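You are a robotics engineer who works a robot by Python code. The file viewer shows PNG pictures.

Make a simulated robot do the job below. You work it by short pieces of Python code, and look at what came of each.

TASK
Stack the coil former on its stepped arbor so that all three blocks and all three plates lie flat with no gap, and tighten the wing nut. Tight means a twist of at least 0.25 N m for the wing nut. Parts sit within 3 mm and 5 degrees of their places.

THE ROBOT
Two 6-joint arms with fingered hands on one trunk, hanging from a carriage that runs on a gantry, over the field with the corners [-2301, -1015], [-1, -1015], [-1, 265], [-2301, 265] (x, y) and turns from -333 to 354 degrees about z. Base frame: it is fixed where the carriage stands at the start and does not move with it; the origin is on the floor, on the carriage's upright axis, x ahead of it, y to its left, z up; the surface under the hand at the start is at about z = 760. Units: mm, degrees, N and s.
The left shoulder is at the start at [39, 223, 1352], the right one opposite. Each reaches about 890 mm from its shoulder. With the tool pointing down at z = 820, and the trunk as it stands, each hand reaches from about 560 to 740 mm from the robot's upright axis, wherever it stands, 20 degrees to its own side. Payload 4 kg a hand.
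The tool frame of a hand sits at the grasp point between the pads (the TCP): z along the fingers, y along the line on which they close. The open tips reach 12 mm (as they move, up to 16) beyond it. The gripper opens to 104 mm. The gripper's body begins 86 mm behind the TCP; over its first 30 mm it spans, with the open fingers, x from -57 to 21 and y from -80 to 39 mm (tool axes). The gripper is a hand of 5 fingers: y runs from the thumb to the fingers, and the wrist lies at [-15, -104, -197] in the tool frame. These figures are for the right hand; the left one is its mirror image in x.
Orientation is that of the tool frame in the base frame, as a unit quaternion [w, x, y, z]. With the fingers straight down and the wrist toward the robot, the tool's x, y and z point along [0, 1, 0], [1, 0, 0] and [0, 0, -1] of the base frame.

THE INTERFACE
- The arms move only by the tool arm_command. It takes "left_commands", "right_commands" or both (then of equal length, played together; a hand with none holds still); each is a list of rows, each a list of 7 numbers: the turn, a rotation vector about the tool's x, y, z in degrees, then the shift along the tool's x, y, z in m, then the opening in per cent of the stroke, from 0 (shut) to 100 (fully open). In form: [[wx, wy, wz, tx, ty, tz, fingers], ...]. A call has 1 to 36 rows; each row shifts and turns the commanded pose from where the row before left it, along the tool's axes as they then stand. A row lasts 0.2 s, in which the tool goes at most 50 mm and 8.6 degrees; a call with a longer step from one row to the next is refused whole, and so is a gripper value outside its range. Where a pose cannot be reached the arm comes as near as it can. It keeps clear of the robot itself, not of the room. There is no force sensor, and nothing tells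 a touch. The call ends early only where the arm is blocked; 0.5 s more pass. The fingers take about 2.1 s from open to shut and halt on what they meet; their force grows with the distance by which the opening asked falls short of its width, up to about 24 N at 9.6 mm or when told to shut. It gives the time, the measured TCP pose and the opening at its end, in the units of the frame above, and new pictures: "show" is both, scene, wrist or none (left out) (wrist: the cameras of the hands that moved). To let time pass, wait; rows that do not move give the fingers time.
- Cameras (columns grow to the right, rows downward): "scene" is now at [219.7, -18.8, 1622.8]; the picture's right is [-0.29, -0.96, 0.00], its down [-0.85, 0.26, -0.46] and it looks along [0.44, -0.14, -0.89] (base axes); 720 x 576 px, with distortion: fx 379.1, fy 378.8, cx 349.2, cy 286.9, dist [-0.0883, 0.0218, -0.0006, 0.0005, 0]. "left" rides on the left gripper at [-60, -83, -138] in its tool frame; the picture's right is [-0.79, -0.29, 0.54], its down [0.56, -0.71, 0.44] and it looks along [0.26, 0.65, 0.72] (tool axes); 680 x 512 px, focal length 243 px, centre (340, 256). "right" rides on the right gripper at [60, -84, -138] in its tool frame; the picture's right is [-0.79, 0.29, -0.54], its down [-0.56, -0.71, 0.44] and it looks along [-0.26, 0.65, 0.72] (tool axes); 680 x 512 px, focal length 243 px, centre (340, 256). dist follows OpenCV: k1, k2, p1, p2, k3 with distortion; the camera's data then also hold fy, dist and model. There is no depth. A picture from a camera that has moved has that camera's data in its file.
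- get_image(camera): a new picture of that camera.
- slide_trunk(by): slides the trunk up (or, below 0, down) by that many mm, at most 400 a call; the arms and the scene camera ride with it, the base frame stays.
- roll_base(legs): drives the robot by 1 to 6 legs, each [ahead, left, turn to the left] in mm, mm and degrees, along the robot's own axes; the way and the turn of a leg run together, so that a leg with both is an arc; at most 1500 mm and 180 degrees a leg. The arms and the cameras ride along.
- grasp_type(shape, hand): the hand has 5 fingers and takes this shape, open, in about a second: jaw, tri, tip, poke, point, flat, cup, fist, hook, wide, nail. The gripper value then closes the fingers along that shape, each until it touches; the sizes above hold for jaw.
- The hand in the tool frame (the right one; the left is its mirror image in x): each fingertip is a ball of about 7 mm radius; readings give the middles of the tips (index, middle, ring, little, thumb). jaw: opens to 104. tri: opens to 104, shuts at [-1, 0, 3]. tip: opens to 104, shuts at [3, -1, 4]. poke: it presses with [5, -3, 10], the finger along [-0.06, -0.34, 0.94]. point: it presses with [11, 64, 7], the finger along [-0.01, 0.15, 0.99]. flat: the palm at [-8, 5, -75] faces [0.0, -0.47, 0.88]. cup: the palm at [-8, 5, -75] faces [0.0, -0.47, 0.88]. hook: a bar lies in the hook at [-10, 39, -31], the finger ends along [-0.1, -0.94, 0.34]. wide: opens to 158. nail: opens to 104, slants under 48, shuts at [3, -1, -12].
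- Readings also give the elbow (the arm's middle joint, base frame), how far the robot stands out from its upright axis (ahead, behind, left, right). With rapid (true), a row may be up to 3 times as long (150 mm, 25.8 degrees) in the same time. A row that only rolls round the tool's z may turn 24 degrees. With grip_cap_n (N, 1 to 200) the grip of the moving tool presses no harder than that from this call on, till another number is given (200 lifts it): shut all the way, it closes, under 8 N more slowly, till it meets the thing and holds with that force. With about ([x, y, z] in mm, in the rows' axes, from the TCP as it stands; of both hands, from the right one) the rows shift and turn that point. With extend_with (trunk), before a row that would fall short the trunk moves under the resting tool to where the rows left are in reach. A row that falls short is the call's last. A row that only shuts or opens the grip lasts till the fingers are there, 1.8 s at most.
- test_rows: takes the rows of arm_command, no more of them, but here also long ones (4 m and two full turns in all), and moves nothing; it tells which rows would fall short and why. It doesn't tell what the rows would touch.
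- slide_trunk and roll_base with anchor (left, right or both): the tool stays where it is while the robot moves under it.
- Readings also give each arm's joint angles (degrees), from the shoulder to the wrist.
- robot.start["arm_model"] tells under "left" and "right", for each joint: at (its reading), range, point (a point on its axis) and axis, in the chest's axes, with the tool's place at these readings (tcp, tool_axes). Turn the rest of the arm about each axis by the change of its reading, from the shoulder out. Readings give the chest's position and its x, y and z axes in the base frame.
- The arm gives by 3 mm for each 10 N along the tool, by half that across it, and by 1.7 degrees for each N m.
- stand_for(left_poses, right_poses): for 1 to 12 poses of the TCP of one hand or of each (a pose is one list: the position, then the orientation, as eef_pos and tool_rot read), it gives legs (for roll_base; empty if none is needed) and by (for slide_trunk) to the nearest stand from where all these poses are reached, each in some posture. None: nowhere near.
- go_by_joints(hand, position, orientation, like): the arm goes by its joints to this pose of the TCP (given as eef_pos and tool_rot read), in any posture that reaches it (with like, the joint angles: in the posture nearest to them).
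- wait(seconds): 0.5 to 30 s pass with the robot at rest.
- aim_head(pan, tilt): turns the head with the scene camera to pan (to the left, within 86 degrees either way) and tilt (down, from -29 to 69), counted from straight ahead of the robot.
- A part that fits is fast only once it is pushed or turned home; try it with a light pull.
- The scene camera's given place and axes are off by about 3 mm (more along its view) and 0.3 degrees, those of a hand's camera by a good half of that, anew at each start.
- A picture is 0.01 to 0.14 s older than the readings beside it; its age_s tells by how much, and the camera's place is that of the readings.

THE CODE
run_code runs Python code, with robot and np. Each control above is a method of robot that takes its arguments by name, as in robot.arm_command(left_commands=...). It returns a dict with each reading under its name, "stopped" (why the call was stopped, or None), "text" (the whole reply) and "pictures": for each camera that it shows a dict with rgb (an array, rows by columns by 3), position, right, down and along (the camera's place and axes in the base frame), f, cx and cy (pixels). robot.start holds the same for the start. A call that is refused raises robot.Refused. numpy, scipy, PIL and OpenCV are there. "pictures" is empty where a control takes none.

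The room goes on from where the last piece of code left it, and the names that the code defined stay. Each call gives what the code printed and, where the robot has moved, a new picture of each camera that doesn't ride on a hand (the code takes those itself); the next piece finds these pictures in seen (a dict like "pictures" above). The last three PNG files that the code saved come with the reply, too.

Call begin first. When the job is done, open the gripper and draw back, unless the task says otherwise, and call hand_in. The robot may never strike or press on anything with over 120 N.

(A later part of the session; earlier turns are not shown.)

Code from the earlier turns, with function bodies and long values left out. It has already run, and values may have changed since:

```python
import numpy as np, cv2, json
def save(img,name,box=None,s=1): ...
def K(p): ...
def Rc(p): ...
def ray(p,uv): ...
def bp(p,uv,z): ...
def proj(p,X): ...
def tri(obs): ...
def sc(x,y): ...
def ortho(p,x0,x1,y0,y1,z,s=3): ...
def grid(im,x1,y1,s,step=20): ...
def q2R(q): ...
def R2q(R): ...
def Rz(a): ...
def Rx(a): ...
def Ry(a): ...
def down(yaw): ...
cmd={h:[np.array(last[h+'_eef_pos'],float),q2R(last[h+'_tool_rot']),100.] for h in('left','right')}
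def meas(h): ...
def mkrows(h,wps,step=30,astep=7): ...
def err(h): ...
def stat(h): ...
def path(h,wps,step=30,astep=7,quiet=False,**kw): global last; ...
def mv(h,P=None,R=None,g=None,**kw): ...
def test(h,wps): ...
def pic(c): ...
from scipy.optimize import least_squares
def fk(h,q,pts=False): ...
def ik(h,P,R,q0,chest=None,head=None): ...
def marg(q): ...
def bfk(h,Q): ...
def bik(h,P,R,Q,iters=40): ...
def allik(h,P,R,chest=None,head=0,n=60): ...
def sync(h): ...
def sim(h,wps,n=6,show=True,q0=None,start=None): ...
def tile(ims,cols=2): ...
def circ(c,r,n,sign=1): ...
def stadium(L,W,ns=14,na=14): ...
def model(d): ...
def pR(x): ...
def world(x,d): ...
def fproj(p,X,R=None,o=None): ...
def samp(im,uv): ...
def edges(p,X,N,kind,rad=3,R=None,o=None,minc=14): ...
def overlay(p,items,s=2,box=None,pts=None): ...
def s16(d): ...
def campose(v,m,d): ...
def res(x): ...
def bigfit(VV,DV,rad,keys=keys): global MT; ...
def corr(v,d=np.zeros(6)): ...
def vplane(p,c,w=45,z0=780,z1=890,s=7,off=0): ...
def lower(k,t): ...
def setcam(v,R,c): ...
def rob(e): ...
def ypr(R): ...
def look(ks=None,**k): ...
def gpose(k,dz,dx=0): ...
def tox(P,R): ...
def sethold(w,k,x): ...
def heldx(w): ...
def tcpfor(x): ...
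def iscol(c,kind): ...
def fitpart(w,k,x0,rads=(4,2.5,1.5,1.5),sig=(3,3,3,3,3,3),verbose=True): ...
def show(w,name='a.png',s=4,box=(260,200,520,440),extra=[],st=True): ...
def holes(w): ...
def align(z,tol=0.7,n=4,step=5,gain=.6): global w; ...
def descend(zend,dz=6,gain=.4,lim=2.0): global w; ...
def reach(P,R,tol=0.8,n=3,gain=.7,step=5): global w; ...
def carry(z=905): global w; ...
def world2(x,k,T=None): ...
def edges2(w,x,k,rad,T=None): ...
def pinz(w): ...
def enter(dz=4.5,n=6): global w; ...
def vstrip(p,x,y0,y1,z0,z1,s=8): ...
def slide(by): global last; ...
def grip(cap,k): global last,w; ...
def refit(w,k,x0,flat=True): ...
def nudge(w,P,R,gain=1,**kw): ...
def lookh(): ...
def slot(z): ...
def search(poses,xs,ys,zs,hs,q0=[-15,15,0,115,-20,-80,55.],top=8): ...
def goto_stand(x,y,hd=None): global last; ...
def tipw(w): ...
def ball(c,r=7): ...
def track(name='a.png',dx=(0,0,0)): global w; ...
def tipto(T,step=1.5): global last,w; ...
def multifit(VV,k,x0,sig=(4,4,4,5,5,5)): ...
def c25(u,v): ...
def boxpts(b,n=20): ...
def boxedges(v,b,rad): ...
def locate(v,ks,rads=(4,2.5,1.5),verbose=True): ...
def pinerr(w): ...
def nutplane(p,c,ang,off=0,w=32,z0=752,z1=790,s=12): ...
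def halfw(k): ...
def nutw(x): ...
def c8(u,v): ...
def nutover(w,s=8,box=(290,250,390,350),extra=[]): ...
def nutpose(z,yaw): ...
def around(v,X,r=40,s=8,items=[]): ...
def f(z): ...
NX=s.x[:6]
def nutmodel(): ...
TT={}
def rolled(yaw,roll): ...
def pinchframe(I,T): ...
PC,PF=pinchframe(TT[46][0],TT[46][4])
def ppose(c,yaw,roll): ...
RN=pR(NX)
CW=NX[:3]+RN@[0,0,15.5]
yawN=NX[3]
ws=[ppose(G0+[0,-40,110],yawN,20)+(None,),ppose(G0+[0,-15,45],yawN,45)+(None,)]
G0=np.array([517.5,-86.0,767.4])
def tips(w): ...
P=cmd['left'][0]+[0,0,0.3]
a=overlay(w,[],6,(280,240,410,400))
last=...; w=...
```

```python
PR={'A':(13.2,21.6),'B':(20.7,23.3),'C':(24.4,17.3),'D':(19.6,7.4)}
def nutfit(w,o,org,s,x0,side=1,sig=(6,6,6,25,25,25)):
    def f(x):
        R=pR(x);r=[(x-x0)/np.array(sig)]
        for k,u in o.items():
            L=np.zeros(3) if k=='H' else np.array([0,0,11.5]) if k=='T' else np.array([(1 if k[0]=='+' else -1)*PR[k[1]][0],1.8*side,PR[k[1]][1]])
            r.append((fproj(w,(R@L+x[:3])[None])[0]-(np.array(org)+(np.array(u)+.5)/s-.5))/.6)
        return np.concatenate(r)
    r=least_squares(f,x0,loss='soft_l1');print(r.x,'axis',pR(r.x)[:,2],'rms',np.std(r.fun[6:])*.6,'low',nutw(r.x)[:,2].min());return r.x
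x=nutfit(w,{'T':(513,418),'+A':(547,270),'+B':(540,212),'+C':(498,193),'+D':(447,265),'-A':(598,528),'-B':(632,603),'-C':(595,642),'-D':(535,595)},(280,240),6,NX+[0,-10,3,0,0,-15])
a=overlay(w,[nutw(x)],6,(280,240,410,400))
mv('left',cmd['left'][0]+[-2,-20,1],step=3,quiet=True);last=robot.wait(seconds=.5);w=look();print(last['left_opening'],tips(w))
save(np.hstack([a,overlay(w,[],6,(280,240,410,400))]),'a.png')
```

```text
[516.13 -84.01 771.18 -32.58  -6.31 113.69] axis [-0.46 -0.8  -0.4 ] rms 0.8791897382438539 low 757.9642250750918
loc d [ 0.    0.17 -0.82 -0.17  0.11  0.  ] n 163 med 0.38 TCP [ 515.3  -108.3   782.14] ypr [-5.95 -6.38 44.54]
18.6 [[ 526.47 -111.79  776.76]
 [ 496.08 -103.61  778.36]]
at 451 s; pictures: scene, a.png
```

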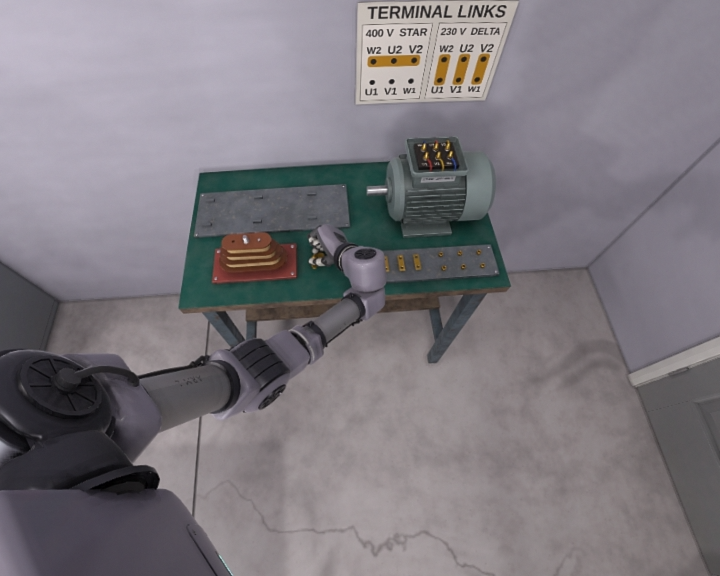

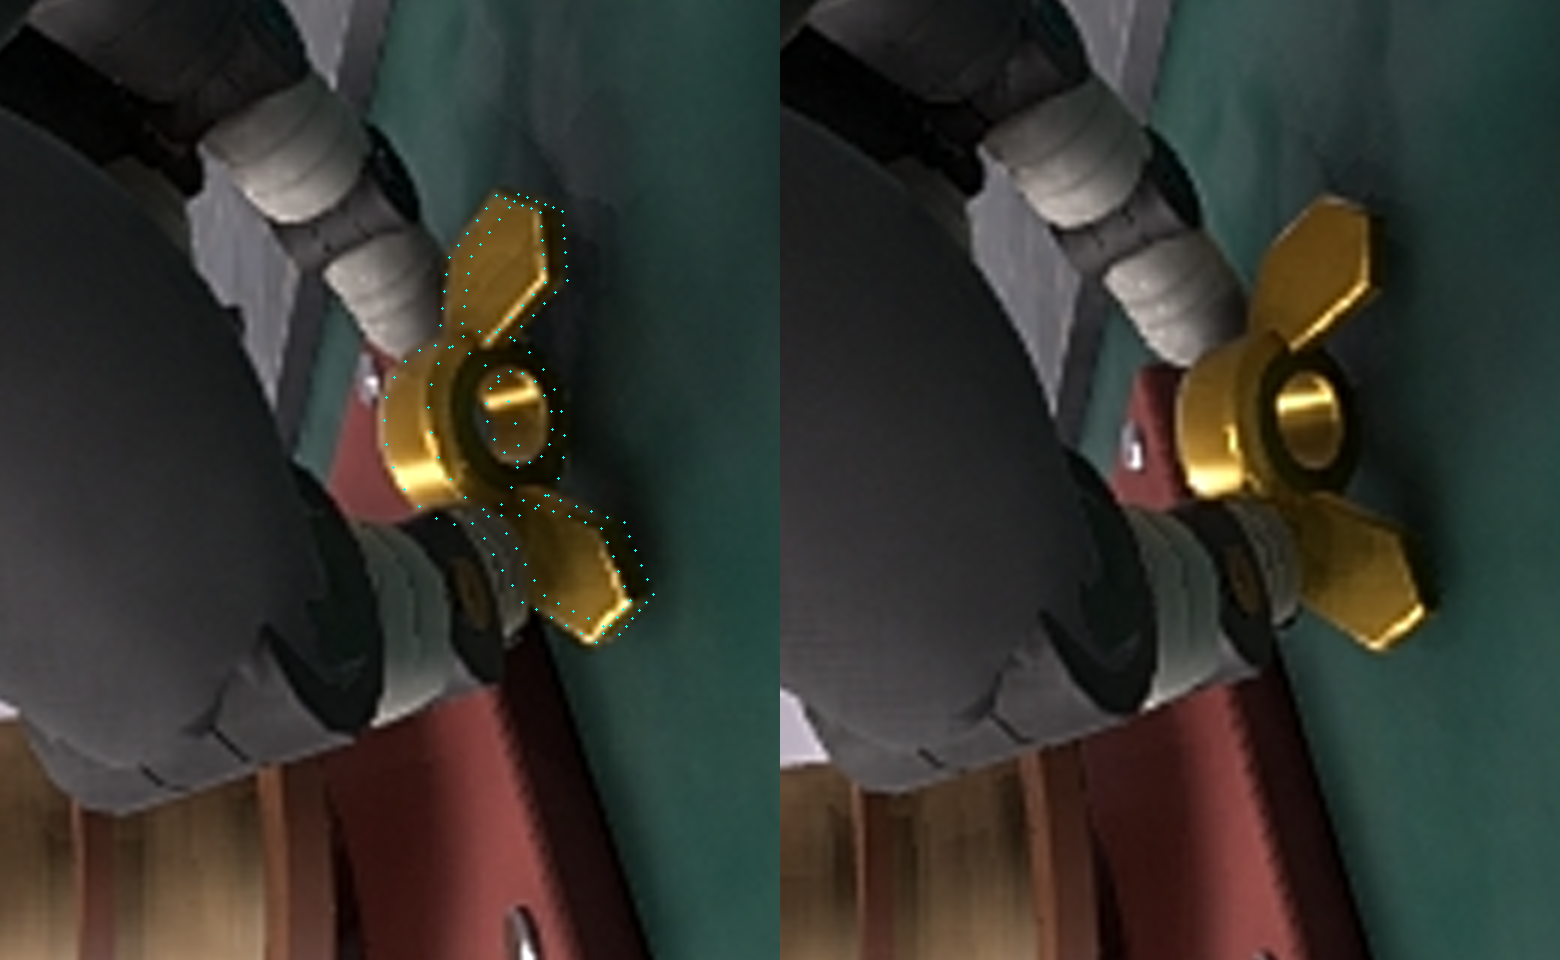

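```python
mv('left',cmd['left'][0]+[-3,-35,-1.5],step=4,quiet=True);w=look();print(last['left_opening'],tips(w));a=overlay(w,[],6,(280,240,410,400))
mv('left',g=50,quiet=True,grip_cap_n=200)
mv('left',cmd['left'][0]+[0,0,40],step=8,quiet=True);w=look();NV=[w];b=overlay(w,[],6,(340,240,470,400))
path('left',[ppose([520,-110,850],-25,0)+(None,)],step=15,astep=5);w=look();NV.append(w)
save(np.hstack([a,b]),'a.png');save(around(w,[510,-150,768],50,8),'b.png')
```

```text
loc d [-0.14  0.15 -0.18 -0.1   0.06  0.03] n 163 med 0.44 TCP [ 512.62 -139.88  781.48] ypr [-5.91 -6.5  44.71]
16.7 [[ 522.16 -142.95  776.7 ]
 [ 493.89 -135.81  779.02]]
loc d [-0.07  0.25 -0.9  -0.14  0.04  0.01] n 194 med 0.29 TCP [ 510.56 -142.37  820.76] ypr [-6.   -6.37 44.38]
left t 459.3 pos [ 522.2 -107.8  856.5] err [ 0.65 -1.52  3.35] rot [ 0.15 -0.43 -0.23] open 53.3 J [2.0, 29.0, 0.0, 98.1, 4.6, -69.7, 41.7]
loc d [ 1.17 -0.02  0.83  0.08 -0.16 -0.1 ] n 103 med 0.34 TCP [ 522.29 -107.57  856.09] ypr [-17.08  -1.24   0.21]
origin [383 259]
at 459 s; pictures: scene, a.png, b.png
```

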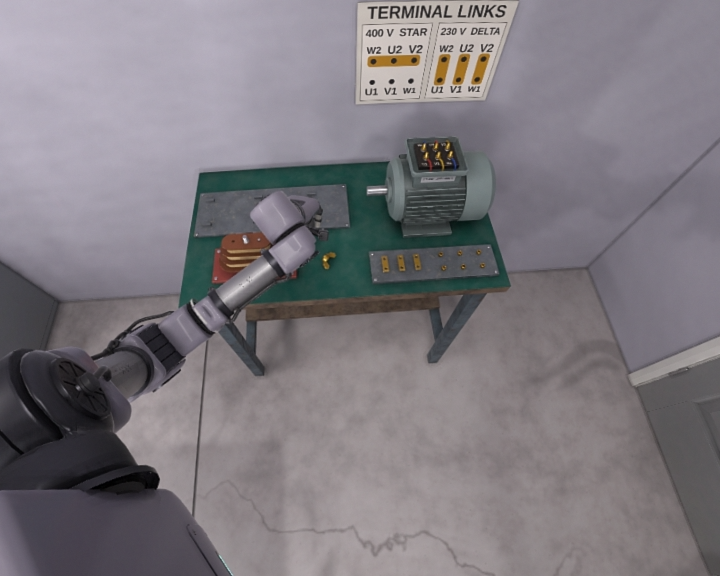

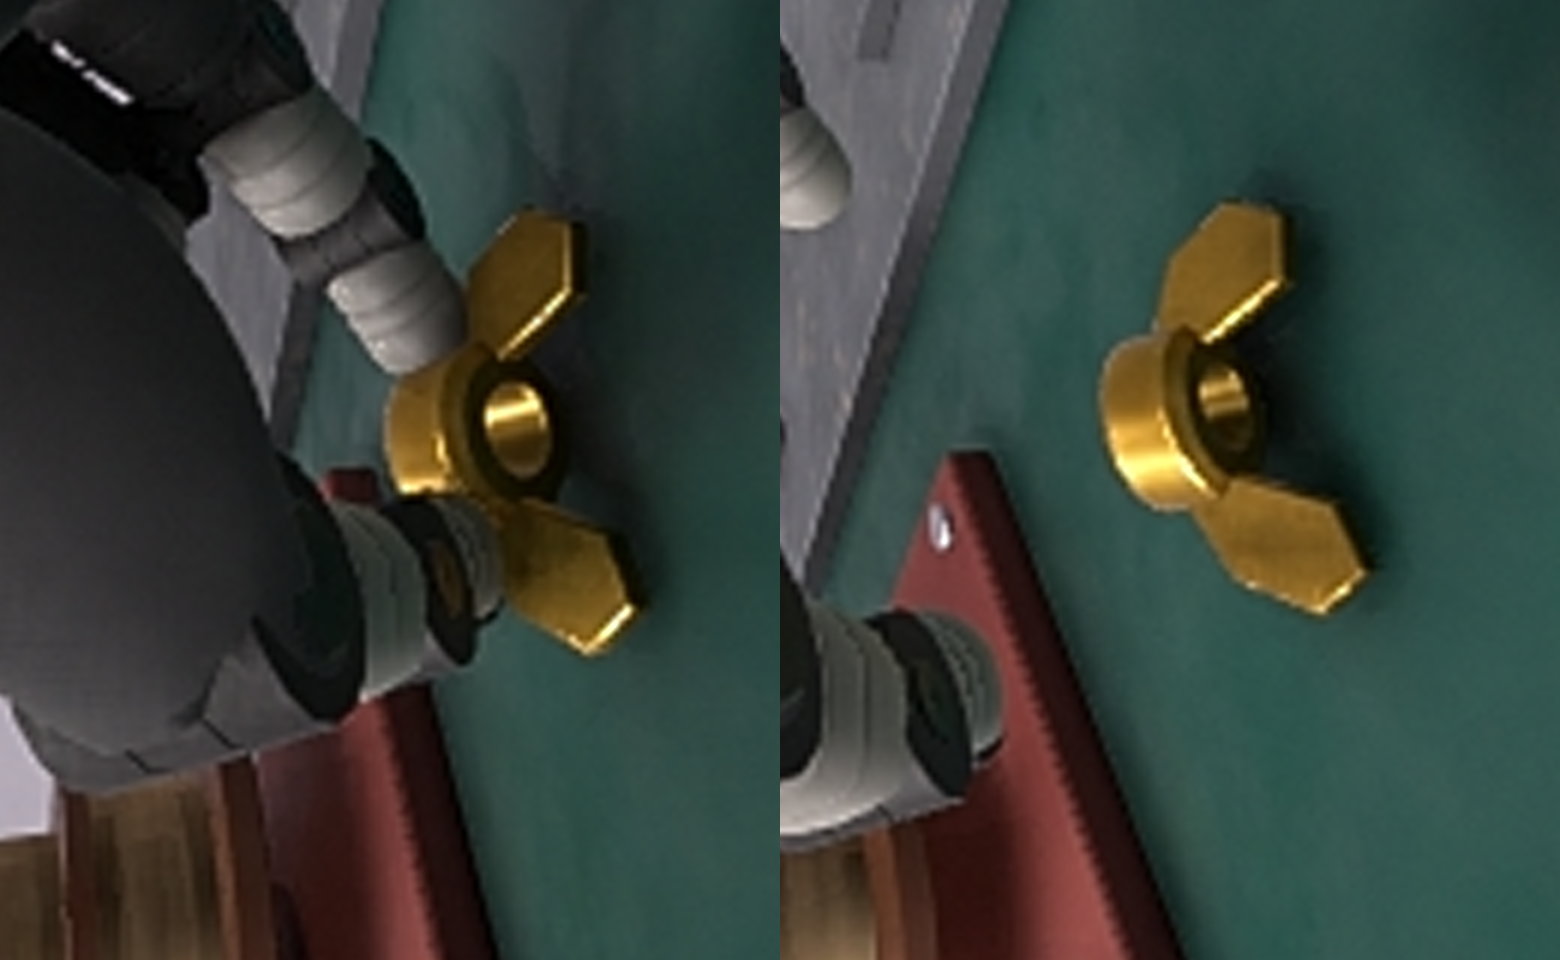

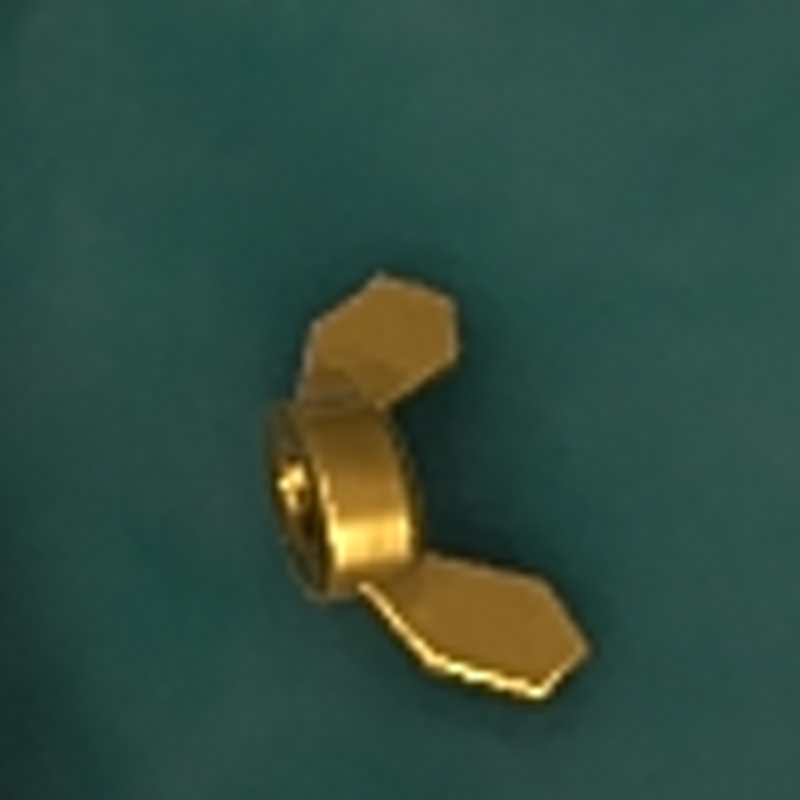

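```python
def nutfit2(obs,x0,side=1):
    def f(z):
        x=z[:6];R=pR(x);r=[z[6:]/.5]
        for i,(w,o,org,s) in enumerate(obs):
            for k,u in o.items():
                L=np.zeros(3) if k=='H' else np.array([0,0,11.5]) if k=='T' else np.array([(1 if k[0]=='+' else -1)*PR[k[1]][0],1.8*side,PR[k[1]][1]])
                r.append((fproj(w,(R@L+x[:3]+z[6+3*i:9+3*i])[None])[0]-(np.array(org)+(np.array(u)+.5)/s-.5))/.6)
        return np.concatenate(r)
    r=least_squares(f,np.r_[x0,np.zeros(3*len(obs))],loss='soft_l1');x=r.x[:6];print(x,'axis',pR(x)[:,2],'rms',np.std(r.fun[3*len(obs):])*.6,'low',nutw(x)[:,2].min());return x
NX=nutfit2([(NV[0],{'T':(445,405),'+A':(500,280),'+B':(495,208),'+C':(450,201),'+D':(390,262),'-A':(552,503),'-B':(585,570),'-C':(543,612),'-D':(455,578)},(340,240),6),
 (NV[1],{'H':(297,505),'+A':(460,357),'+B':(455,297),'+C':(382,274),'+D':(314,322),'-A':(540,578),'-B':(588,652),'-C':(543,693),'-D':(432,662)},(383,259),8)],[510,-135,771,-35,0,116])
RN=pR(NX);ud=-np.r_[RN[:2,2],0];ud/=np.linalg.norm(ud);B0=NX[:3]+RN@[0,16.2,3.0];print(ud,B0)
mv('left',g=3,quiet=True);last=robot.wait(seconds=.5);F=np.array(last['left_fingertips']);print(F[[0,4]])
PC,PF=pinchframe(F[0],F[4]);print(PC,PF)
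ws=[ppose(B0+[0,0,30],NX[3],10)+(None,)];sim('left',ws+[ppose(B0,NX[3],10)+(None,),ppose(B0+35*ud,NX[3],10)+(None,)])
save(np.hstack([around(v,NX[:3]+RN[:,2]*10,45,7,[nutw(NX)]) for v in NV]),'a.png')
```

```text
[ 509.87 -133.99  772.06  -29.04   -0.8   117.69] axis [-0.42 -0.78 -0.46] rms 0.5336621930399059 low 759.0461147209562
[ 0.48  0.88 -0.  ] [ 504.77 -142.81  785.01]
[[ -5.9   8.3   4.9]
 [ -0.1 -10.4   3.5]]
[-3.   -1.05  4.2 ] [[ 0.96 -0.3   0.02]
 [ 0.3   0.95 -0.07]
 [-0.    0.07  1.  ]]
[ 505.77 -140.62  819.69] [  7.  14.   0.  88. -21. -66.  43.] ok True marg 37 elbow [142.  79. 973.]
[ 505.77 -140.62  789.69] [  7.  13.   0.  82. -23. -61.  46.] ok True marg 36 elbow [138.  76. 972.]
[ 522.53 -109.9   789.69] [  4.  18.   0.  83. -19. -60.  46.] ok True marg 37 elbow [152. 103. 977.]
origin [368 262]
origin [386 274]
at 462 s; pictures: scene, a.png
```

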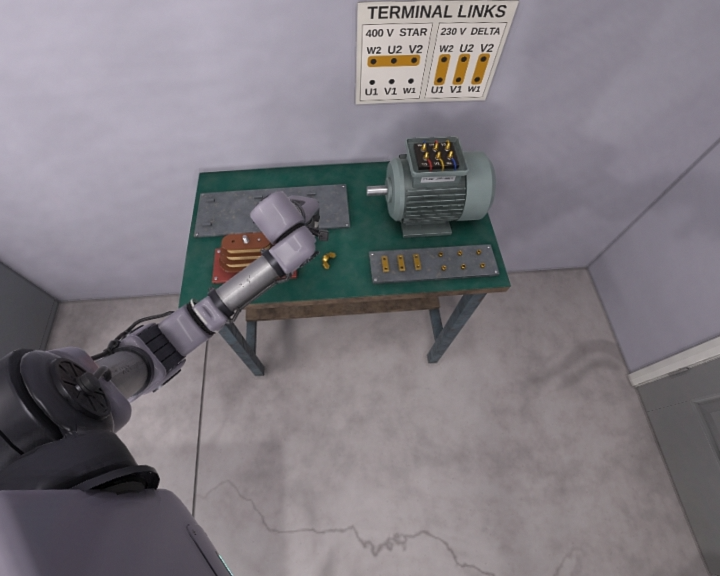

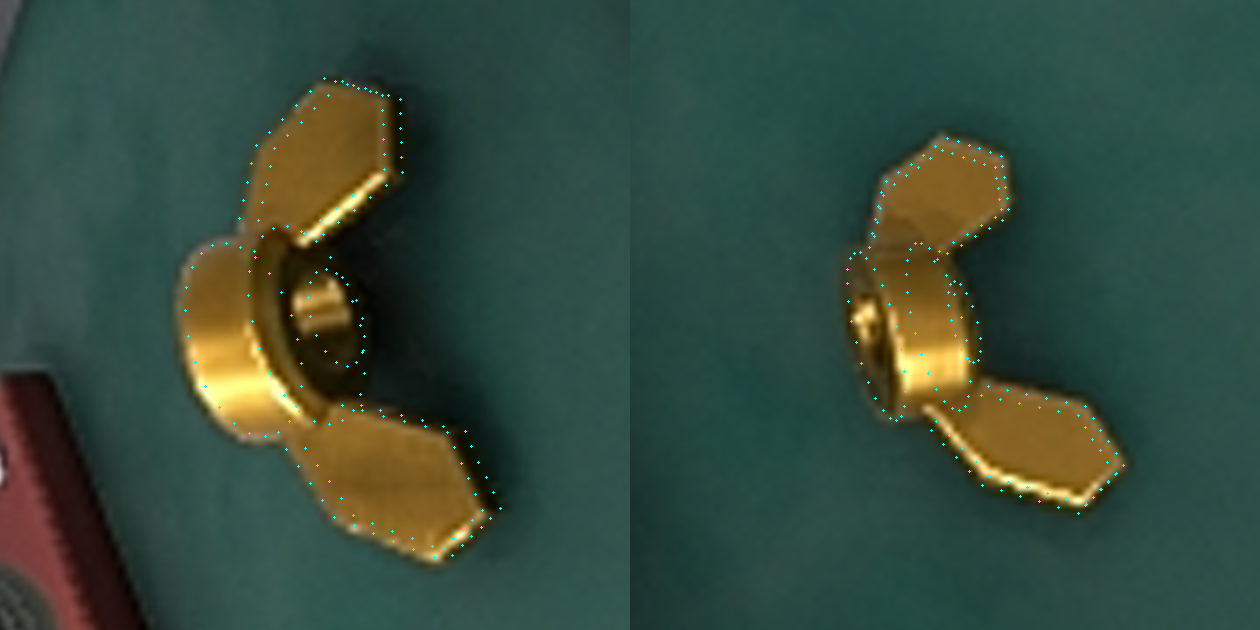

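```python
print(cmd['left'][0], ypr(cmd['left'][1]) if True else None, cmd['left'][2])
w=look()
save(w['rgb'],'l.png',None,1.5) if True else None
```

```text
[ 521.55 -106.28  853.15] [-17.01  -1.01  -0.14] 3
loc d [ 1.14 -0.13  0.76  0.07 -0.15 -0.1 ] n 120 med 0.33 TCP [ 522.23 -107.33  855.75] ypr [-17.04  -1.21   0.28]
at 462 s; pictures: l.png
```

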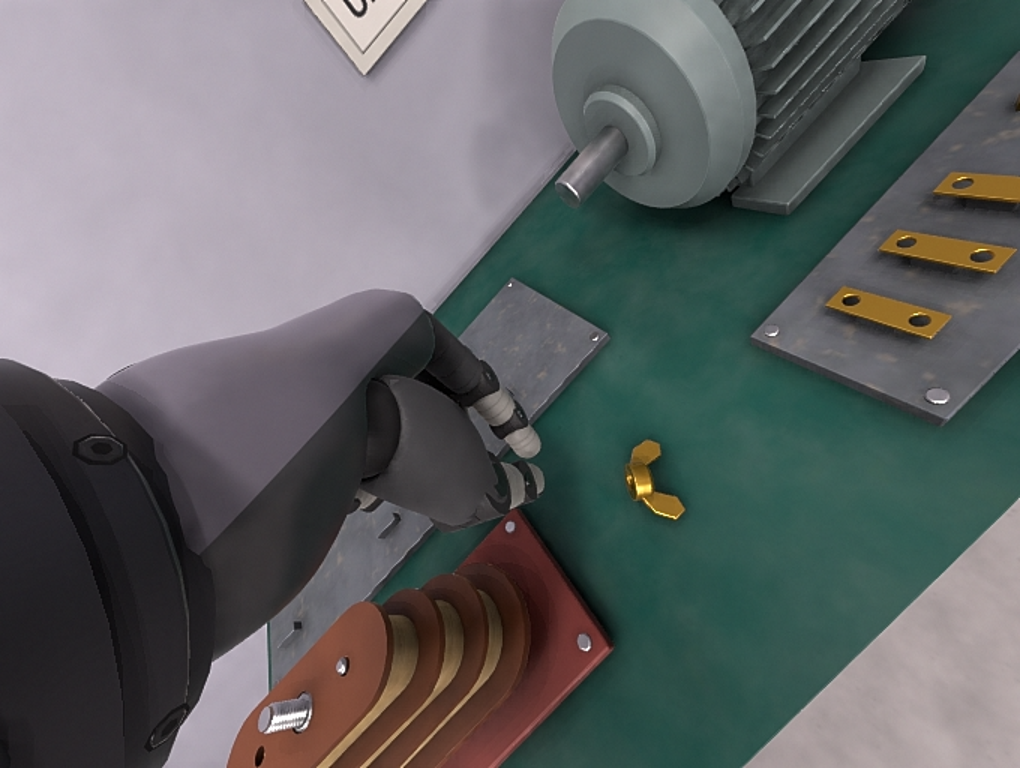

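```python
print(PC,PF,last['left_fingertips'])
P,R=ppose(np.array(B0)+[0,0,30],NX[3],10)
print(P,ypr(R))
mv('left',P,R,3,step=15,astep=4)
w=look()
print(tips(w))
I,T=tips(w)
save(around(w,NX[:3],50,8,[nutw(np.array(NX)),tips(w)]),'a.png')
```

```text
[-3.   -1.05  4.2 ] [[ 0.96 -0.3   0.02]
 [ 0.3   0.95 -0.07]
 [-0.    0.07  1.  ]] [[-5.9, 8.3, 4.9], [10.0, -4.1, -46.6], [25.9, -6.5, -54.9], [42.0, -8.9, -61.4], [-0.1, -10.4, 3.5]]
[ 505.77 -140.62  819.69] [-12.67  -6.81   8.4 ]
left t 463.4 pos [ 504.6 -144.1  820. ] err [-1.17 -3.48  0.31] rot [ 0.05  0.05 -0.06] open 1.4 J [6.6, 13.7, 0.0, 88.2, -21.3, -66.5, 42.7]
loc d [ 0.23  0.6   0.27  0.04 -0.1   0.06] n 143 med 0.31 TCP [ 505.53 -142.09  821.88] ypr [-12.63  -6.68   8.53]
[[ 513.11 -149.02  817.16]
 [ 495.94 -139.5   817.21]]
origin [325 277]
at 463 s; pictures: scene, a.png
```

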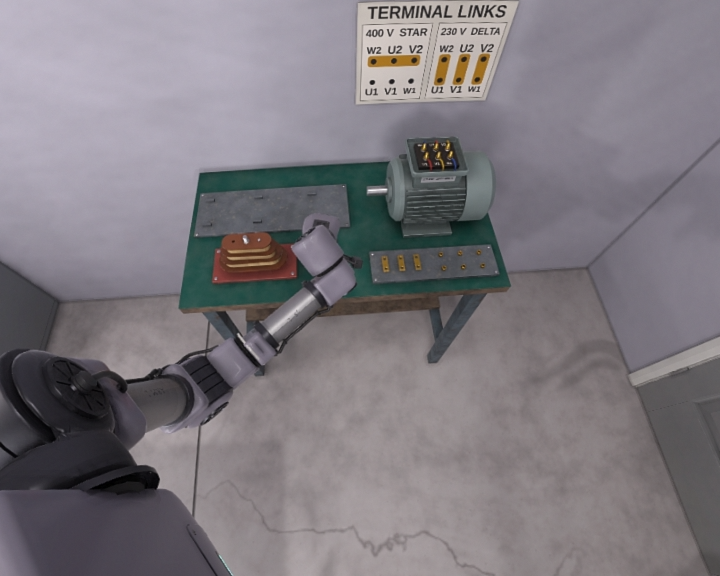

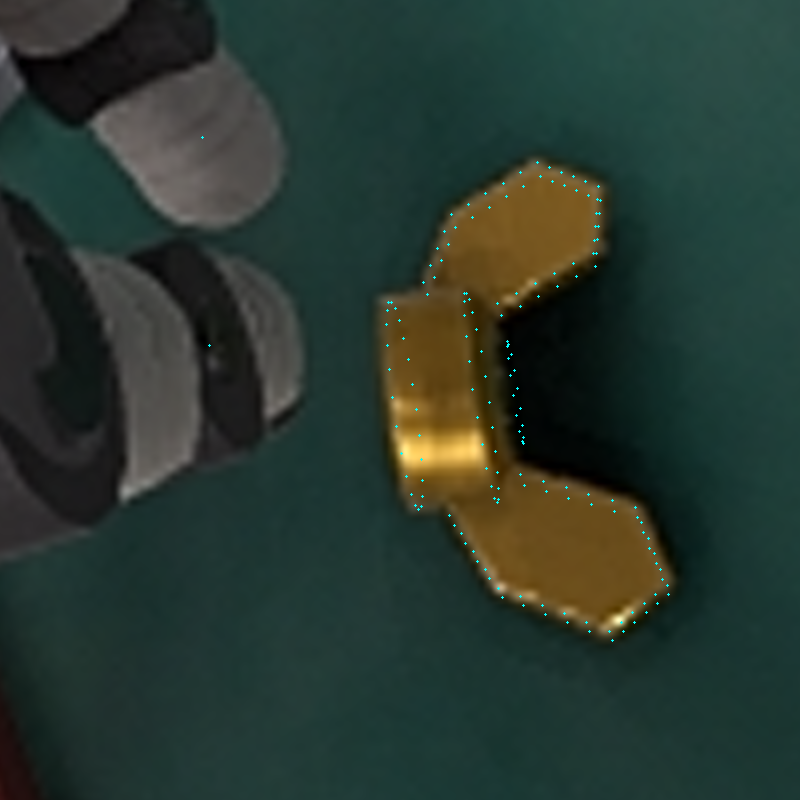

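```python
B0=np.array(B0);ud=np.array(ud)
P,R=ppose(B0+[0,0,10],NX[3],10)
nudge(w,P,R,gain=1,step=8,quiet=True);w=look()
P,R=ppose(B0+[0,0,3.5],NX[3],10)
reach(P,R,n=3)
print(P,tips(w),tips(w).mean(0)-B0, cmd['left'][0]-w['P'])
save(around(w,NX[:3],50,8,[nutw(np.array(NX)),tips(w)]),'a.png')
```

```text
loc d [ 0.6   0.36  0.67  0.03 -0.11 -0.02] n 127 med 0.34 TCP [ 506.48 -140.    799.3 ] ypr [-12.71  -7.08   8.56]
loc d [ 0.67  0.47  0.76  0.06 -0.13 -0.02] n 118 med 0.35 TCP [ 505.78 -140.09  793.68] ypr [-12.73  -7.05   8.53]
[ 505.77 -140.62  793.19] [[ 513.38 -147.04  789.02]
 [ 496.22 -137.5   788.95]] [0.03 0.54 3.98] [-0.27  0.49 -2.27]
origin [305 266]
at 465 s; pictures: scene, a.png
```

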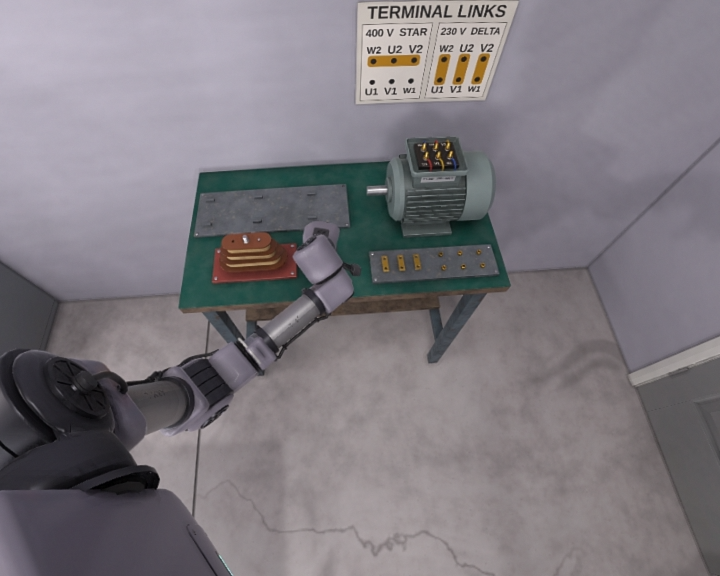

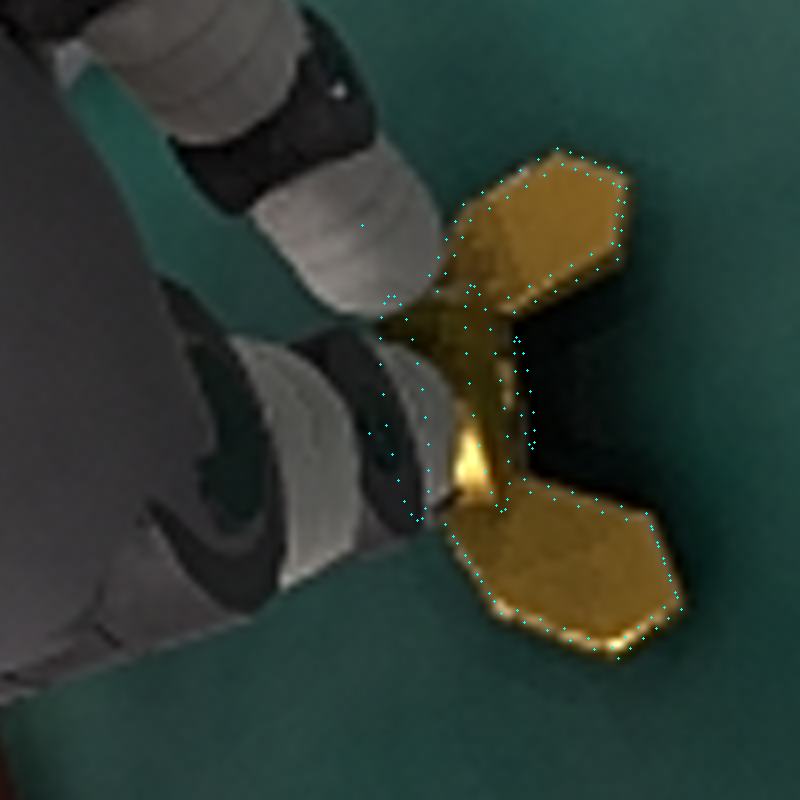

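```python
ims=[]
def rel(d,g=None,**k):
    return mv('left',cmd['left'][0]+np.array(d,float),cmd['left'][1],g,quiet=True,**k)
def rep():
    global w
    w=look();c=tips(w).mean(0)-B0
    print('along',round(c@ud,2),'side',round(c@np.cross([0,0,1],ud),2),'z',round(c[2],2),'lag',cmd['left'][0]-w['P'],last['left_fingertips'][0],last['left_fingertips'][4])
    ims.append(around(w,NX[:3],50,5,[nutw(np.array(NX))]))
rel([0,0,-3],step=2);rep()
rel([0,0,-2],step=1);rep()
rel(ud*4,step=2);rep()
rel(ud*4,step=2);rep()
save(tile(ims,2) ,'a.png')
```

```text
loc d [ 0.23  0.73  0.92  0.14 -0.14  0.06] n 113 med 0.34 TCP [ 505.34 -140.61  790.97] ypr [-12.7   -6.66   8.52]
along -0.19 side 0.4 z 1.28 lag [ 0.17  1.02 -2.57] [-5.9, 8.3, 4.9] [-0.1, -10.4, 3.5]
origin [302 265]
loc d [-0.06 -0.32  0.15  0.   -0.01 -0.02] n 108 med 0.37 TCP [ 505.99 -139.63  789.1 ] ypr [-12.7   -6.65   8.4 ]
along 0.98 side 0.3 z -0.59 lag [-0.48  0.03 -2.7 ] [-5.9, 8.3, 4.9] [-0.1, -10.4, 3.5]
origin [301 264]
loc d [ 0.62  0.44  0.8   0.11 -0.14 -0.01] n 109 med 0.35 TCP [ 507.07 -137.12  790.03] ypr [-12.79  -6.61   8.35]
along 3.68 side 0.56 z 0.34 lag [ 0.36  1.04 -3.62] [-5.9, 8.3, 4.9] [-0.1, -10.4, 3.5]
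origin [305 263]
loc d [-0.07  0.73  0.48  0.05 -0.07  0.11] n 112 med 0.37 TCP [ 508.79 -134.25  789.76] ypr [-12.63  -6.63   8.43]
along 7.09 side -0.01 z 1.63 lag [ 0.56  1.68 -3.36] [-5.5, 5.9, 3.5] [-0.2, -6.8, 1.9]
origin [308 262]
at 468 s; pictures: scene, a.png
```

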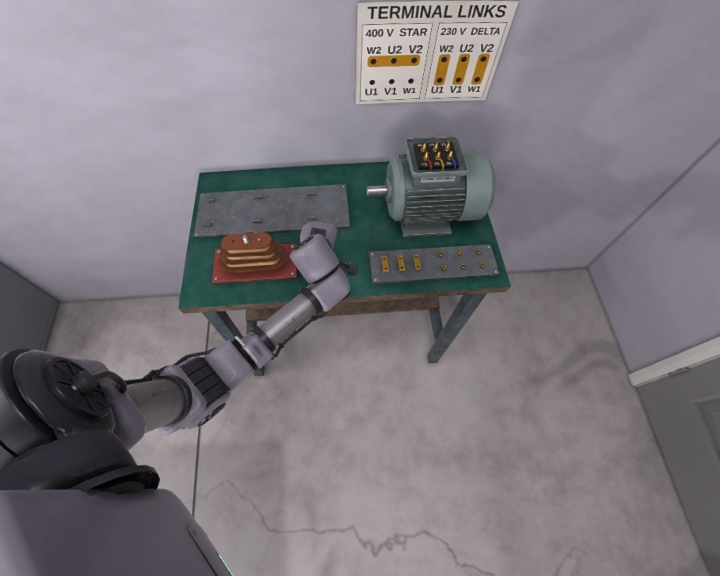

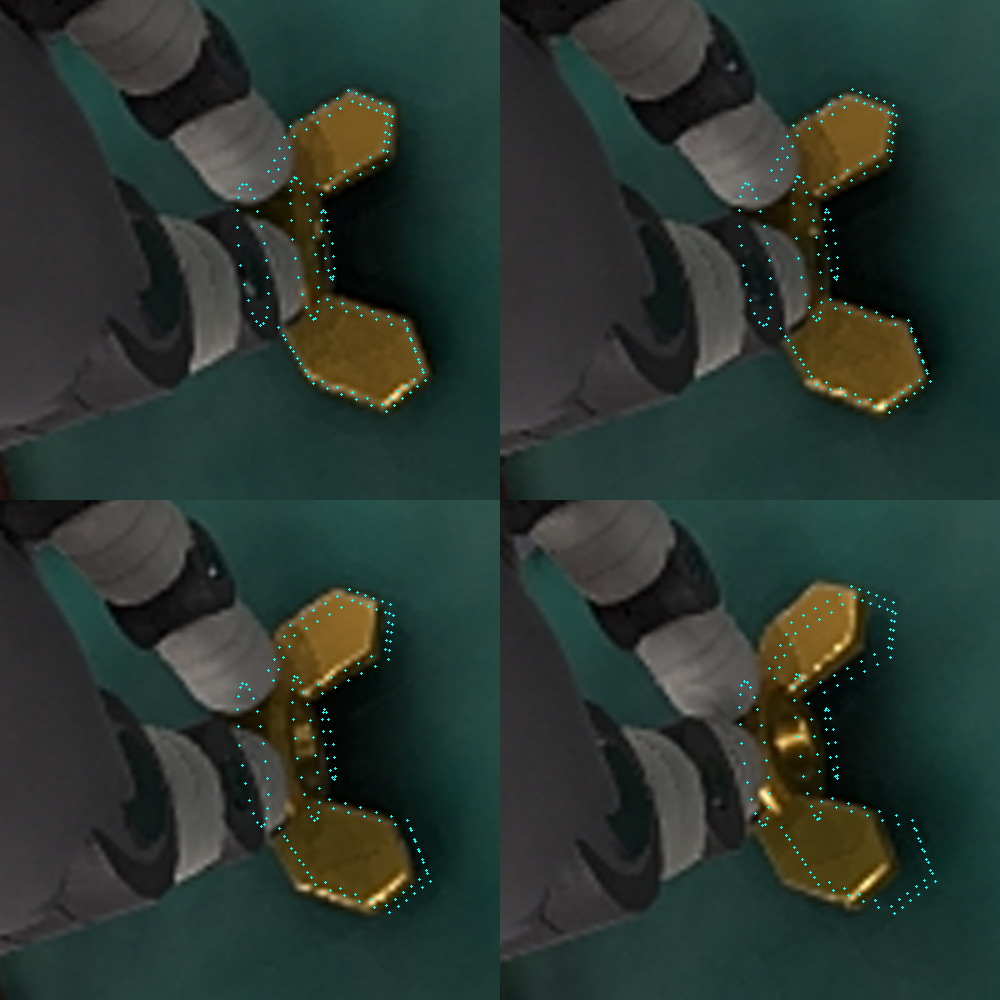

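```python
ims=[]
rel(ud*3+[0,0,-0.5],step=2);rep()
rel(ud*3+[0,0,-0.3],step=2);rep()
save(tile(ims,2) ,'a.png')
```

```text
loc d [ 0.38  0.91  0.99  0.12 -0.14  0.05] n 107 med 0.32 TCP [ 509.96 -132.49  790.47] ypr [-12.71  -6.82   8.35]
along 8.8 side 0.09 z 2.61 lag [ 0.82  2.55 -4.56] [-6.0, 5.2, 2.8] [-0.2, -6.8, 1.9]
origin [311 261]
loc d [ 0.81  0.25  1.19  0.15 -0.15 -0.07] n 114 med 0.4 TCP [ 511.92 -128.09  790.64] ypr [-12.87  -6.9    8.36]
along 13.79 side 0.44 z 3.32 lag [ 0.3   0.79 -5.03] [-5.5, 5.5, 1.8] [-0.2, -6.8, 1.9]
origin [316 259]
at 470 s; pictures: scene, a.png
```

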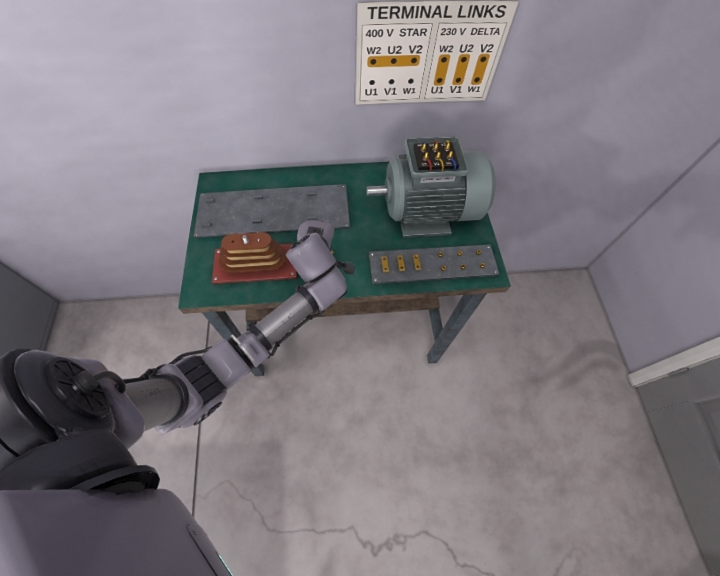

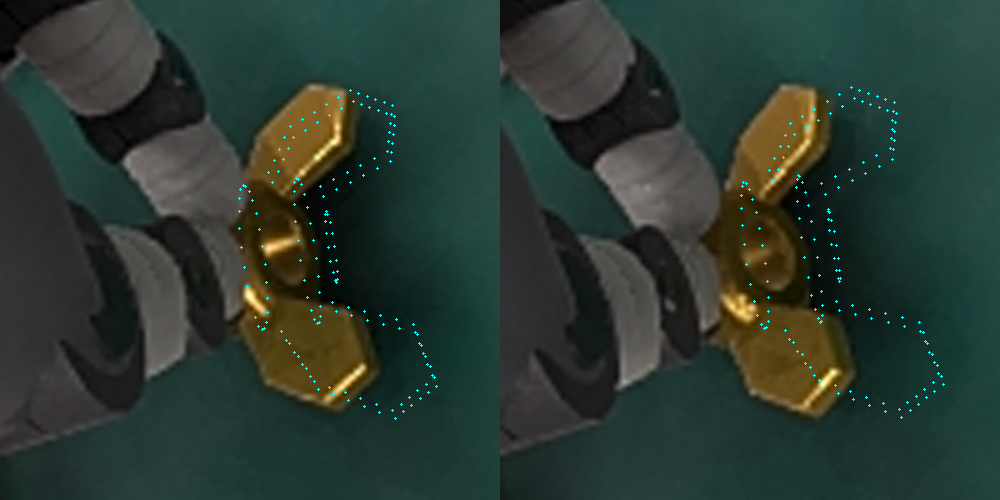

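```python
ims=[]
def rep():
    global w
    w=look();c=tips(w).mean(0)-B0
    print('along',round(c@ud,2),'side',round(c@np.cross([0,0,1],ud),2),'z',round(c[2],2),'lag',cmd['left'][0]-w['P'],last['left_fingertips'][0],last['left_fingertips'][4])
    ims.append(around(w,NX[:3],50,5,[]))
rel(ud*3,step=2);rep()
rel(ud*3,step=2);rep()
save(tile(ims,2) ,'a.png')
```

```text
loc d [ 0.12  0.25 -0.23 -0.03 -0.05  0.02] n 113 med 0.36 TCP [ 513.85 -126.68  791.5 ] ypr [-12.73  -6.81   8.17]
along 15.95 side -0.58 z 4.19 lag [-0.19  2.01 -5.89] [-5.5, 5.5, 1.8] [-0.2, -6.8, 1.9]
origin [319 260]
loc d [ 0.25 -0.09 -0.1  -0.04 -0.03 -0.  ] n 114 med 0.37 TCP [ 516.41 -122.94  791.29] ypr [-12.73  -6.8    8.3 ]
along 20.46 side -1.03 z 3.98 lag [-1.31  0.9  -5.69] [-5.5, 5.5, 1.8] [-0.2, -6.8, 1.9]
origin [324 258]
at 472 s; pictures: scene, a.png
```

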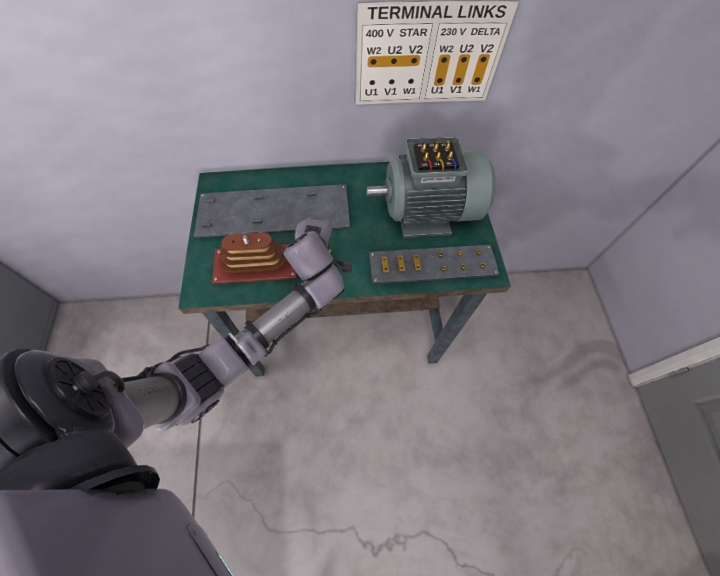

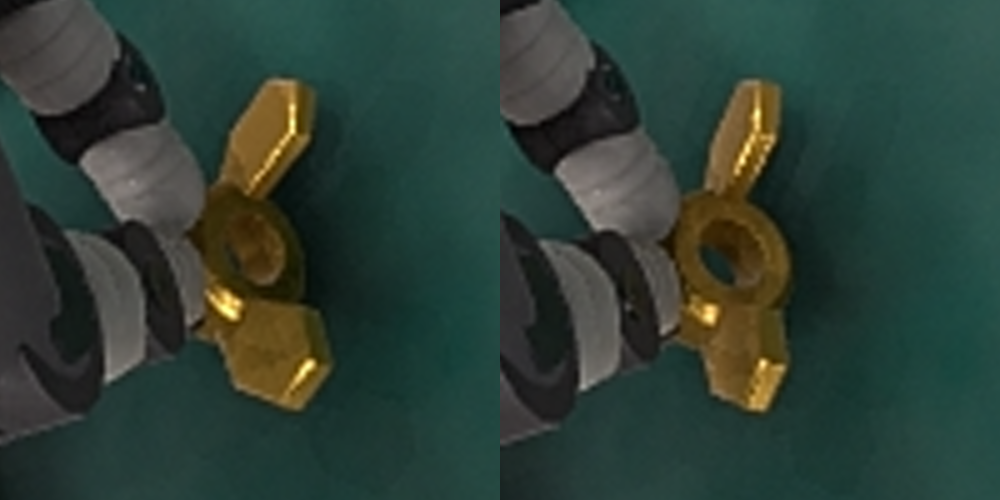

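```python
v=w['position']-np.array([515,-130,772]);v/=np.linalg.norm(v);print('to cam',v,np.degrees(np.arctan2(-(v@ud),v[2])))
ims=[]
rel(ud*3,step=1.5);rep()
rel(ud*2,step=1);rep()
save(tile(ims,2) ,'a.png')
```

```text
to cam [-0.61 -0.27  0.74] 35.357838595746216
loc d [ 0.74 -0.24  0.1   0.01 -0.09 -0.08] n 113 med 0.42 TCP [ 517.58 -119.99  790.82] ypr [-12.77  -6.81   8.38]
along 24.18 side -1.51 z 2.5 lag [-1.05  0.59 -5.21] [-5.8, 6.2, 3.5] [0.4, -5.8, 2.5]
origin [327 256]
loc d [-0.08  0.61  0.35  0.06 -0.05  0.08] n 101 med 0.33 TCP [ 519.04 -117.29  789.42] ypr [-12.73  -6.76   8.49]
along 26.91 side -1.8 z 1.92 lag [-1.56 -0.36 -3.81] [-5.8, 6.2, 3.5] [-0.2, -5.2, 0.8]
origin [330 254]
at 473 s; pictures: scene, a.png
```

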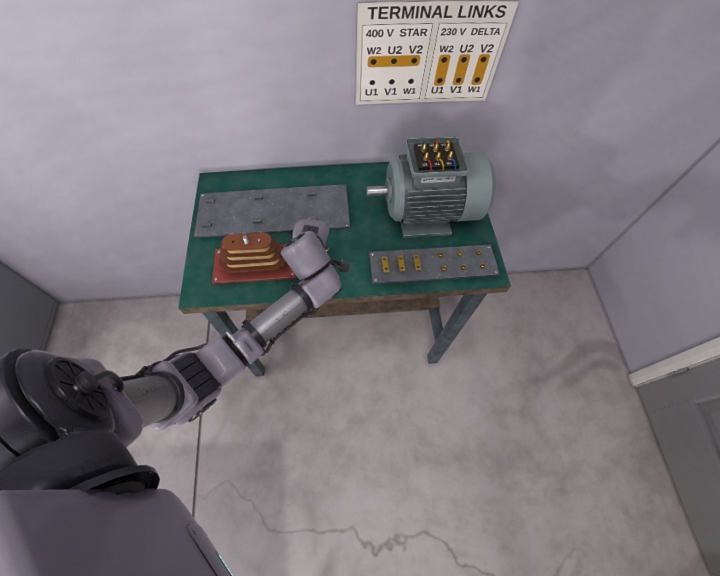

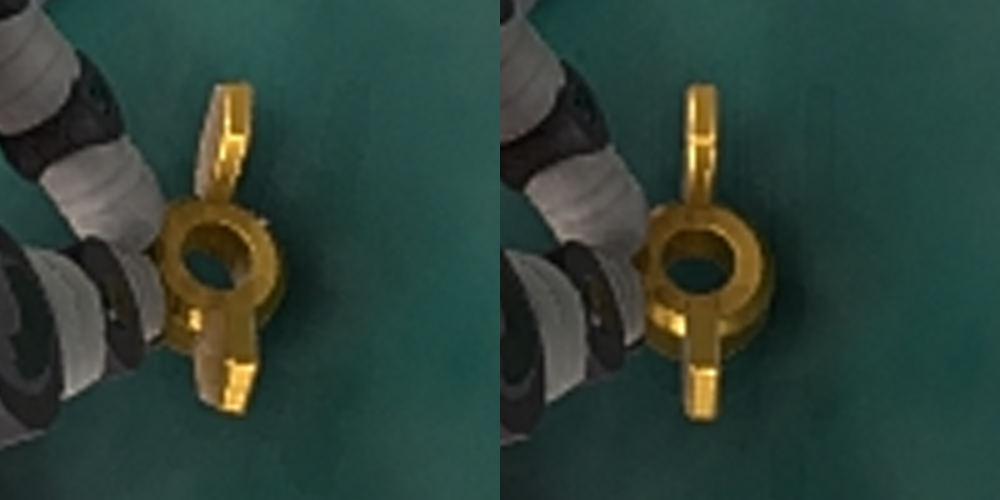

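```python
ims=[]
rel(ud*3,step=1);rep()
rel(ud*3,step=1);rep()
rel(ud*4,step=1);rep()
rel(ud*4+[0,0,3],step=1.5);rep()
save(tile(ims,2) ,'a.png')
```

```text
loc d [ 0.48  0.54  0.42  0.05 -0.08  0.02] n 105 med 0.36 TCP [ 519.23 -115.54  789.08] ypr [-12.7   -6.7    8.42]
along 28.53 side -1.12 z 1.58 lag [-0.3   0.53 -3.48] [-5.8, 6.2, 3.5] [-0.2, -5.2, 0.8]
origin [331 253]
loc d [-0.56  0.04  0.09 -0.    0.02  0.08] n 114 med 0.39 TCP [ 519.99 -112.97  787.51] ypr [-12.69  -6.47   8.3 ]
along 31.11 side 0.53 z -0.52 lag [ 0.37  0.59 -1.91] [-5.8, 6.2, 3.5] [0.2, -7.4, 1.7]
origin [333 250]
loc d [ 0.5   0.18  0.4   0.03 -0.08 -0.02] n 88 med 0.43 TCP [ 522.66 -109.76  787.96] ypr [-12.75  -6.59   8.33]
along 34.96 side -0.66 z -0.45 lag [-0.38  0.89 -2.35] [-6.5, 8.6, 4.2] [0.1, -9.3, 1.7]
origin [339 249]
loc d [ 0.04  0.72 -0.02  0.01 -0.06  0.06] n 114 med 0.39 TCP [ 525.55 -106.65  791.56] ypr [-12.65  -6.65   8.41]
along 39.08 side -1.72 z 3.15 lag [-1.36  1.29 -2.96] [-6.5, 8.6, 4.2] [0.1, -9.3, 1.7]
origin [347 251]
at 478 s; pictures: scene, a.png
```

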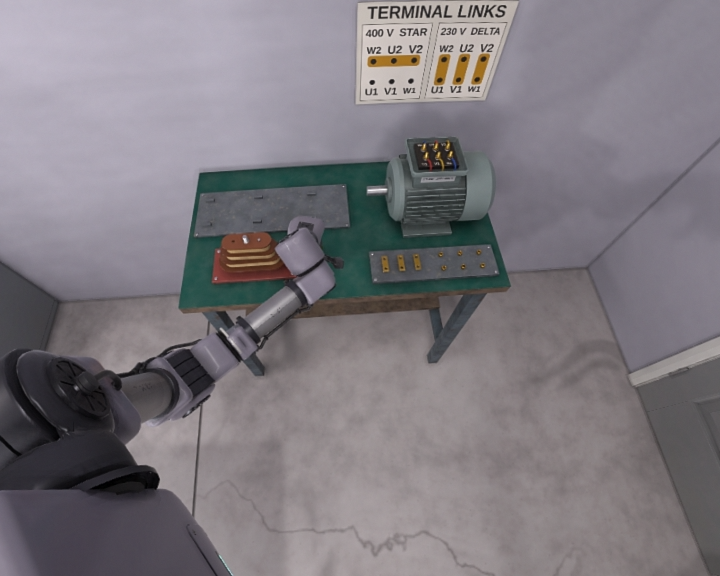

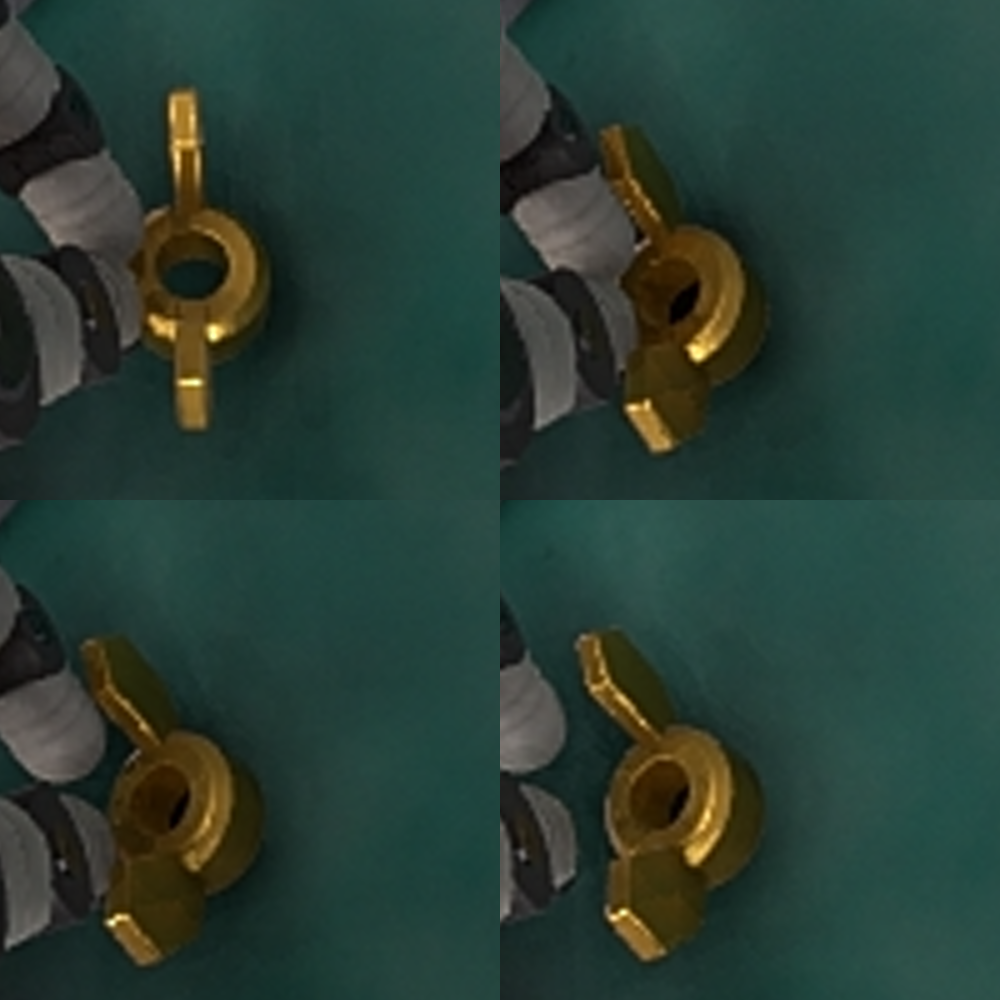

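```python
w0=w
rel([0,0,25],step=8);w=look();w1=w
G=np.array([518.5,-120,759.6,-28,0,0])
a=around(w0,G[:3]+[0,0,10],40,8,[nutw(G)]);b=around(w1,G[:3]+[0,0,10],40,8,[nutw(G)])
save(tile([a,b],2),'a.png')
print(PR)
```

```text
loc d [-0.15  0.6  -0.05  0.02 -0.02  0.1 ] n 138 med 0.32 TCP [ 524.6  -106.74  815.49] ypr [-12.59  -6.54   8.44]
origin [339 268]
origin [356 276]
{'A': (13.2, 21.6), 'B': (20.7, 23.3), 'C': (24.4, 17.3), 'D': (19.6, 7.4)}
at 479 s; pictures: scene, a.png
```

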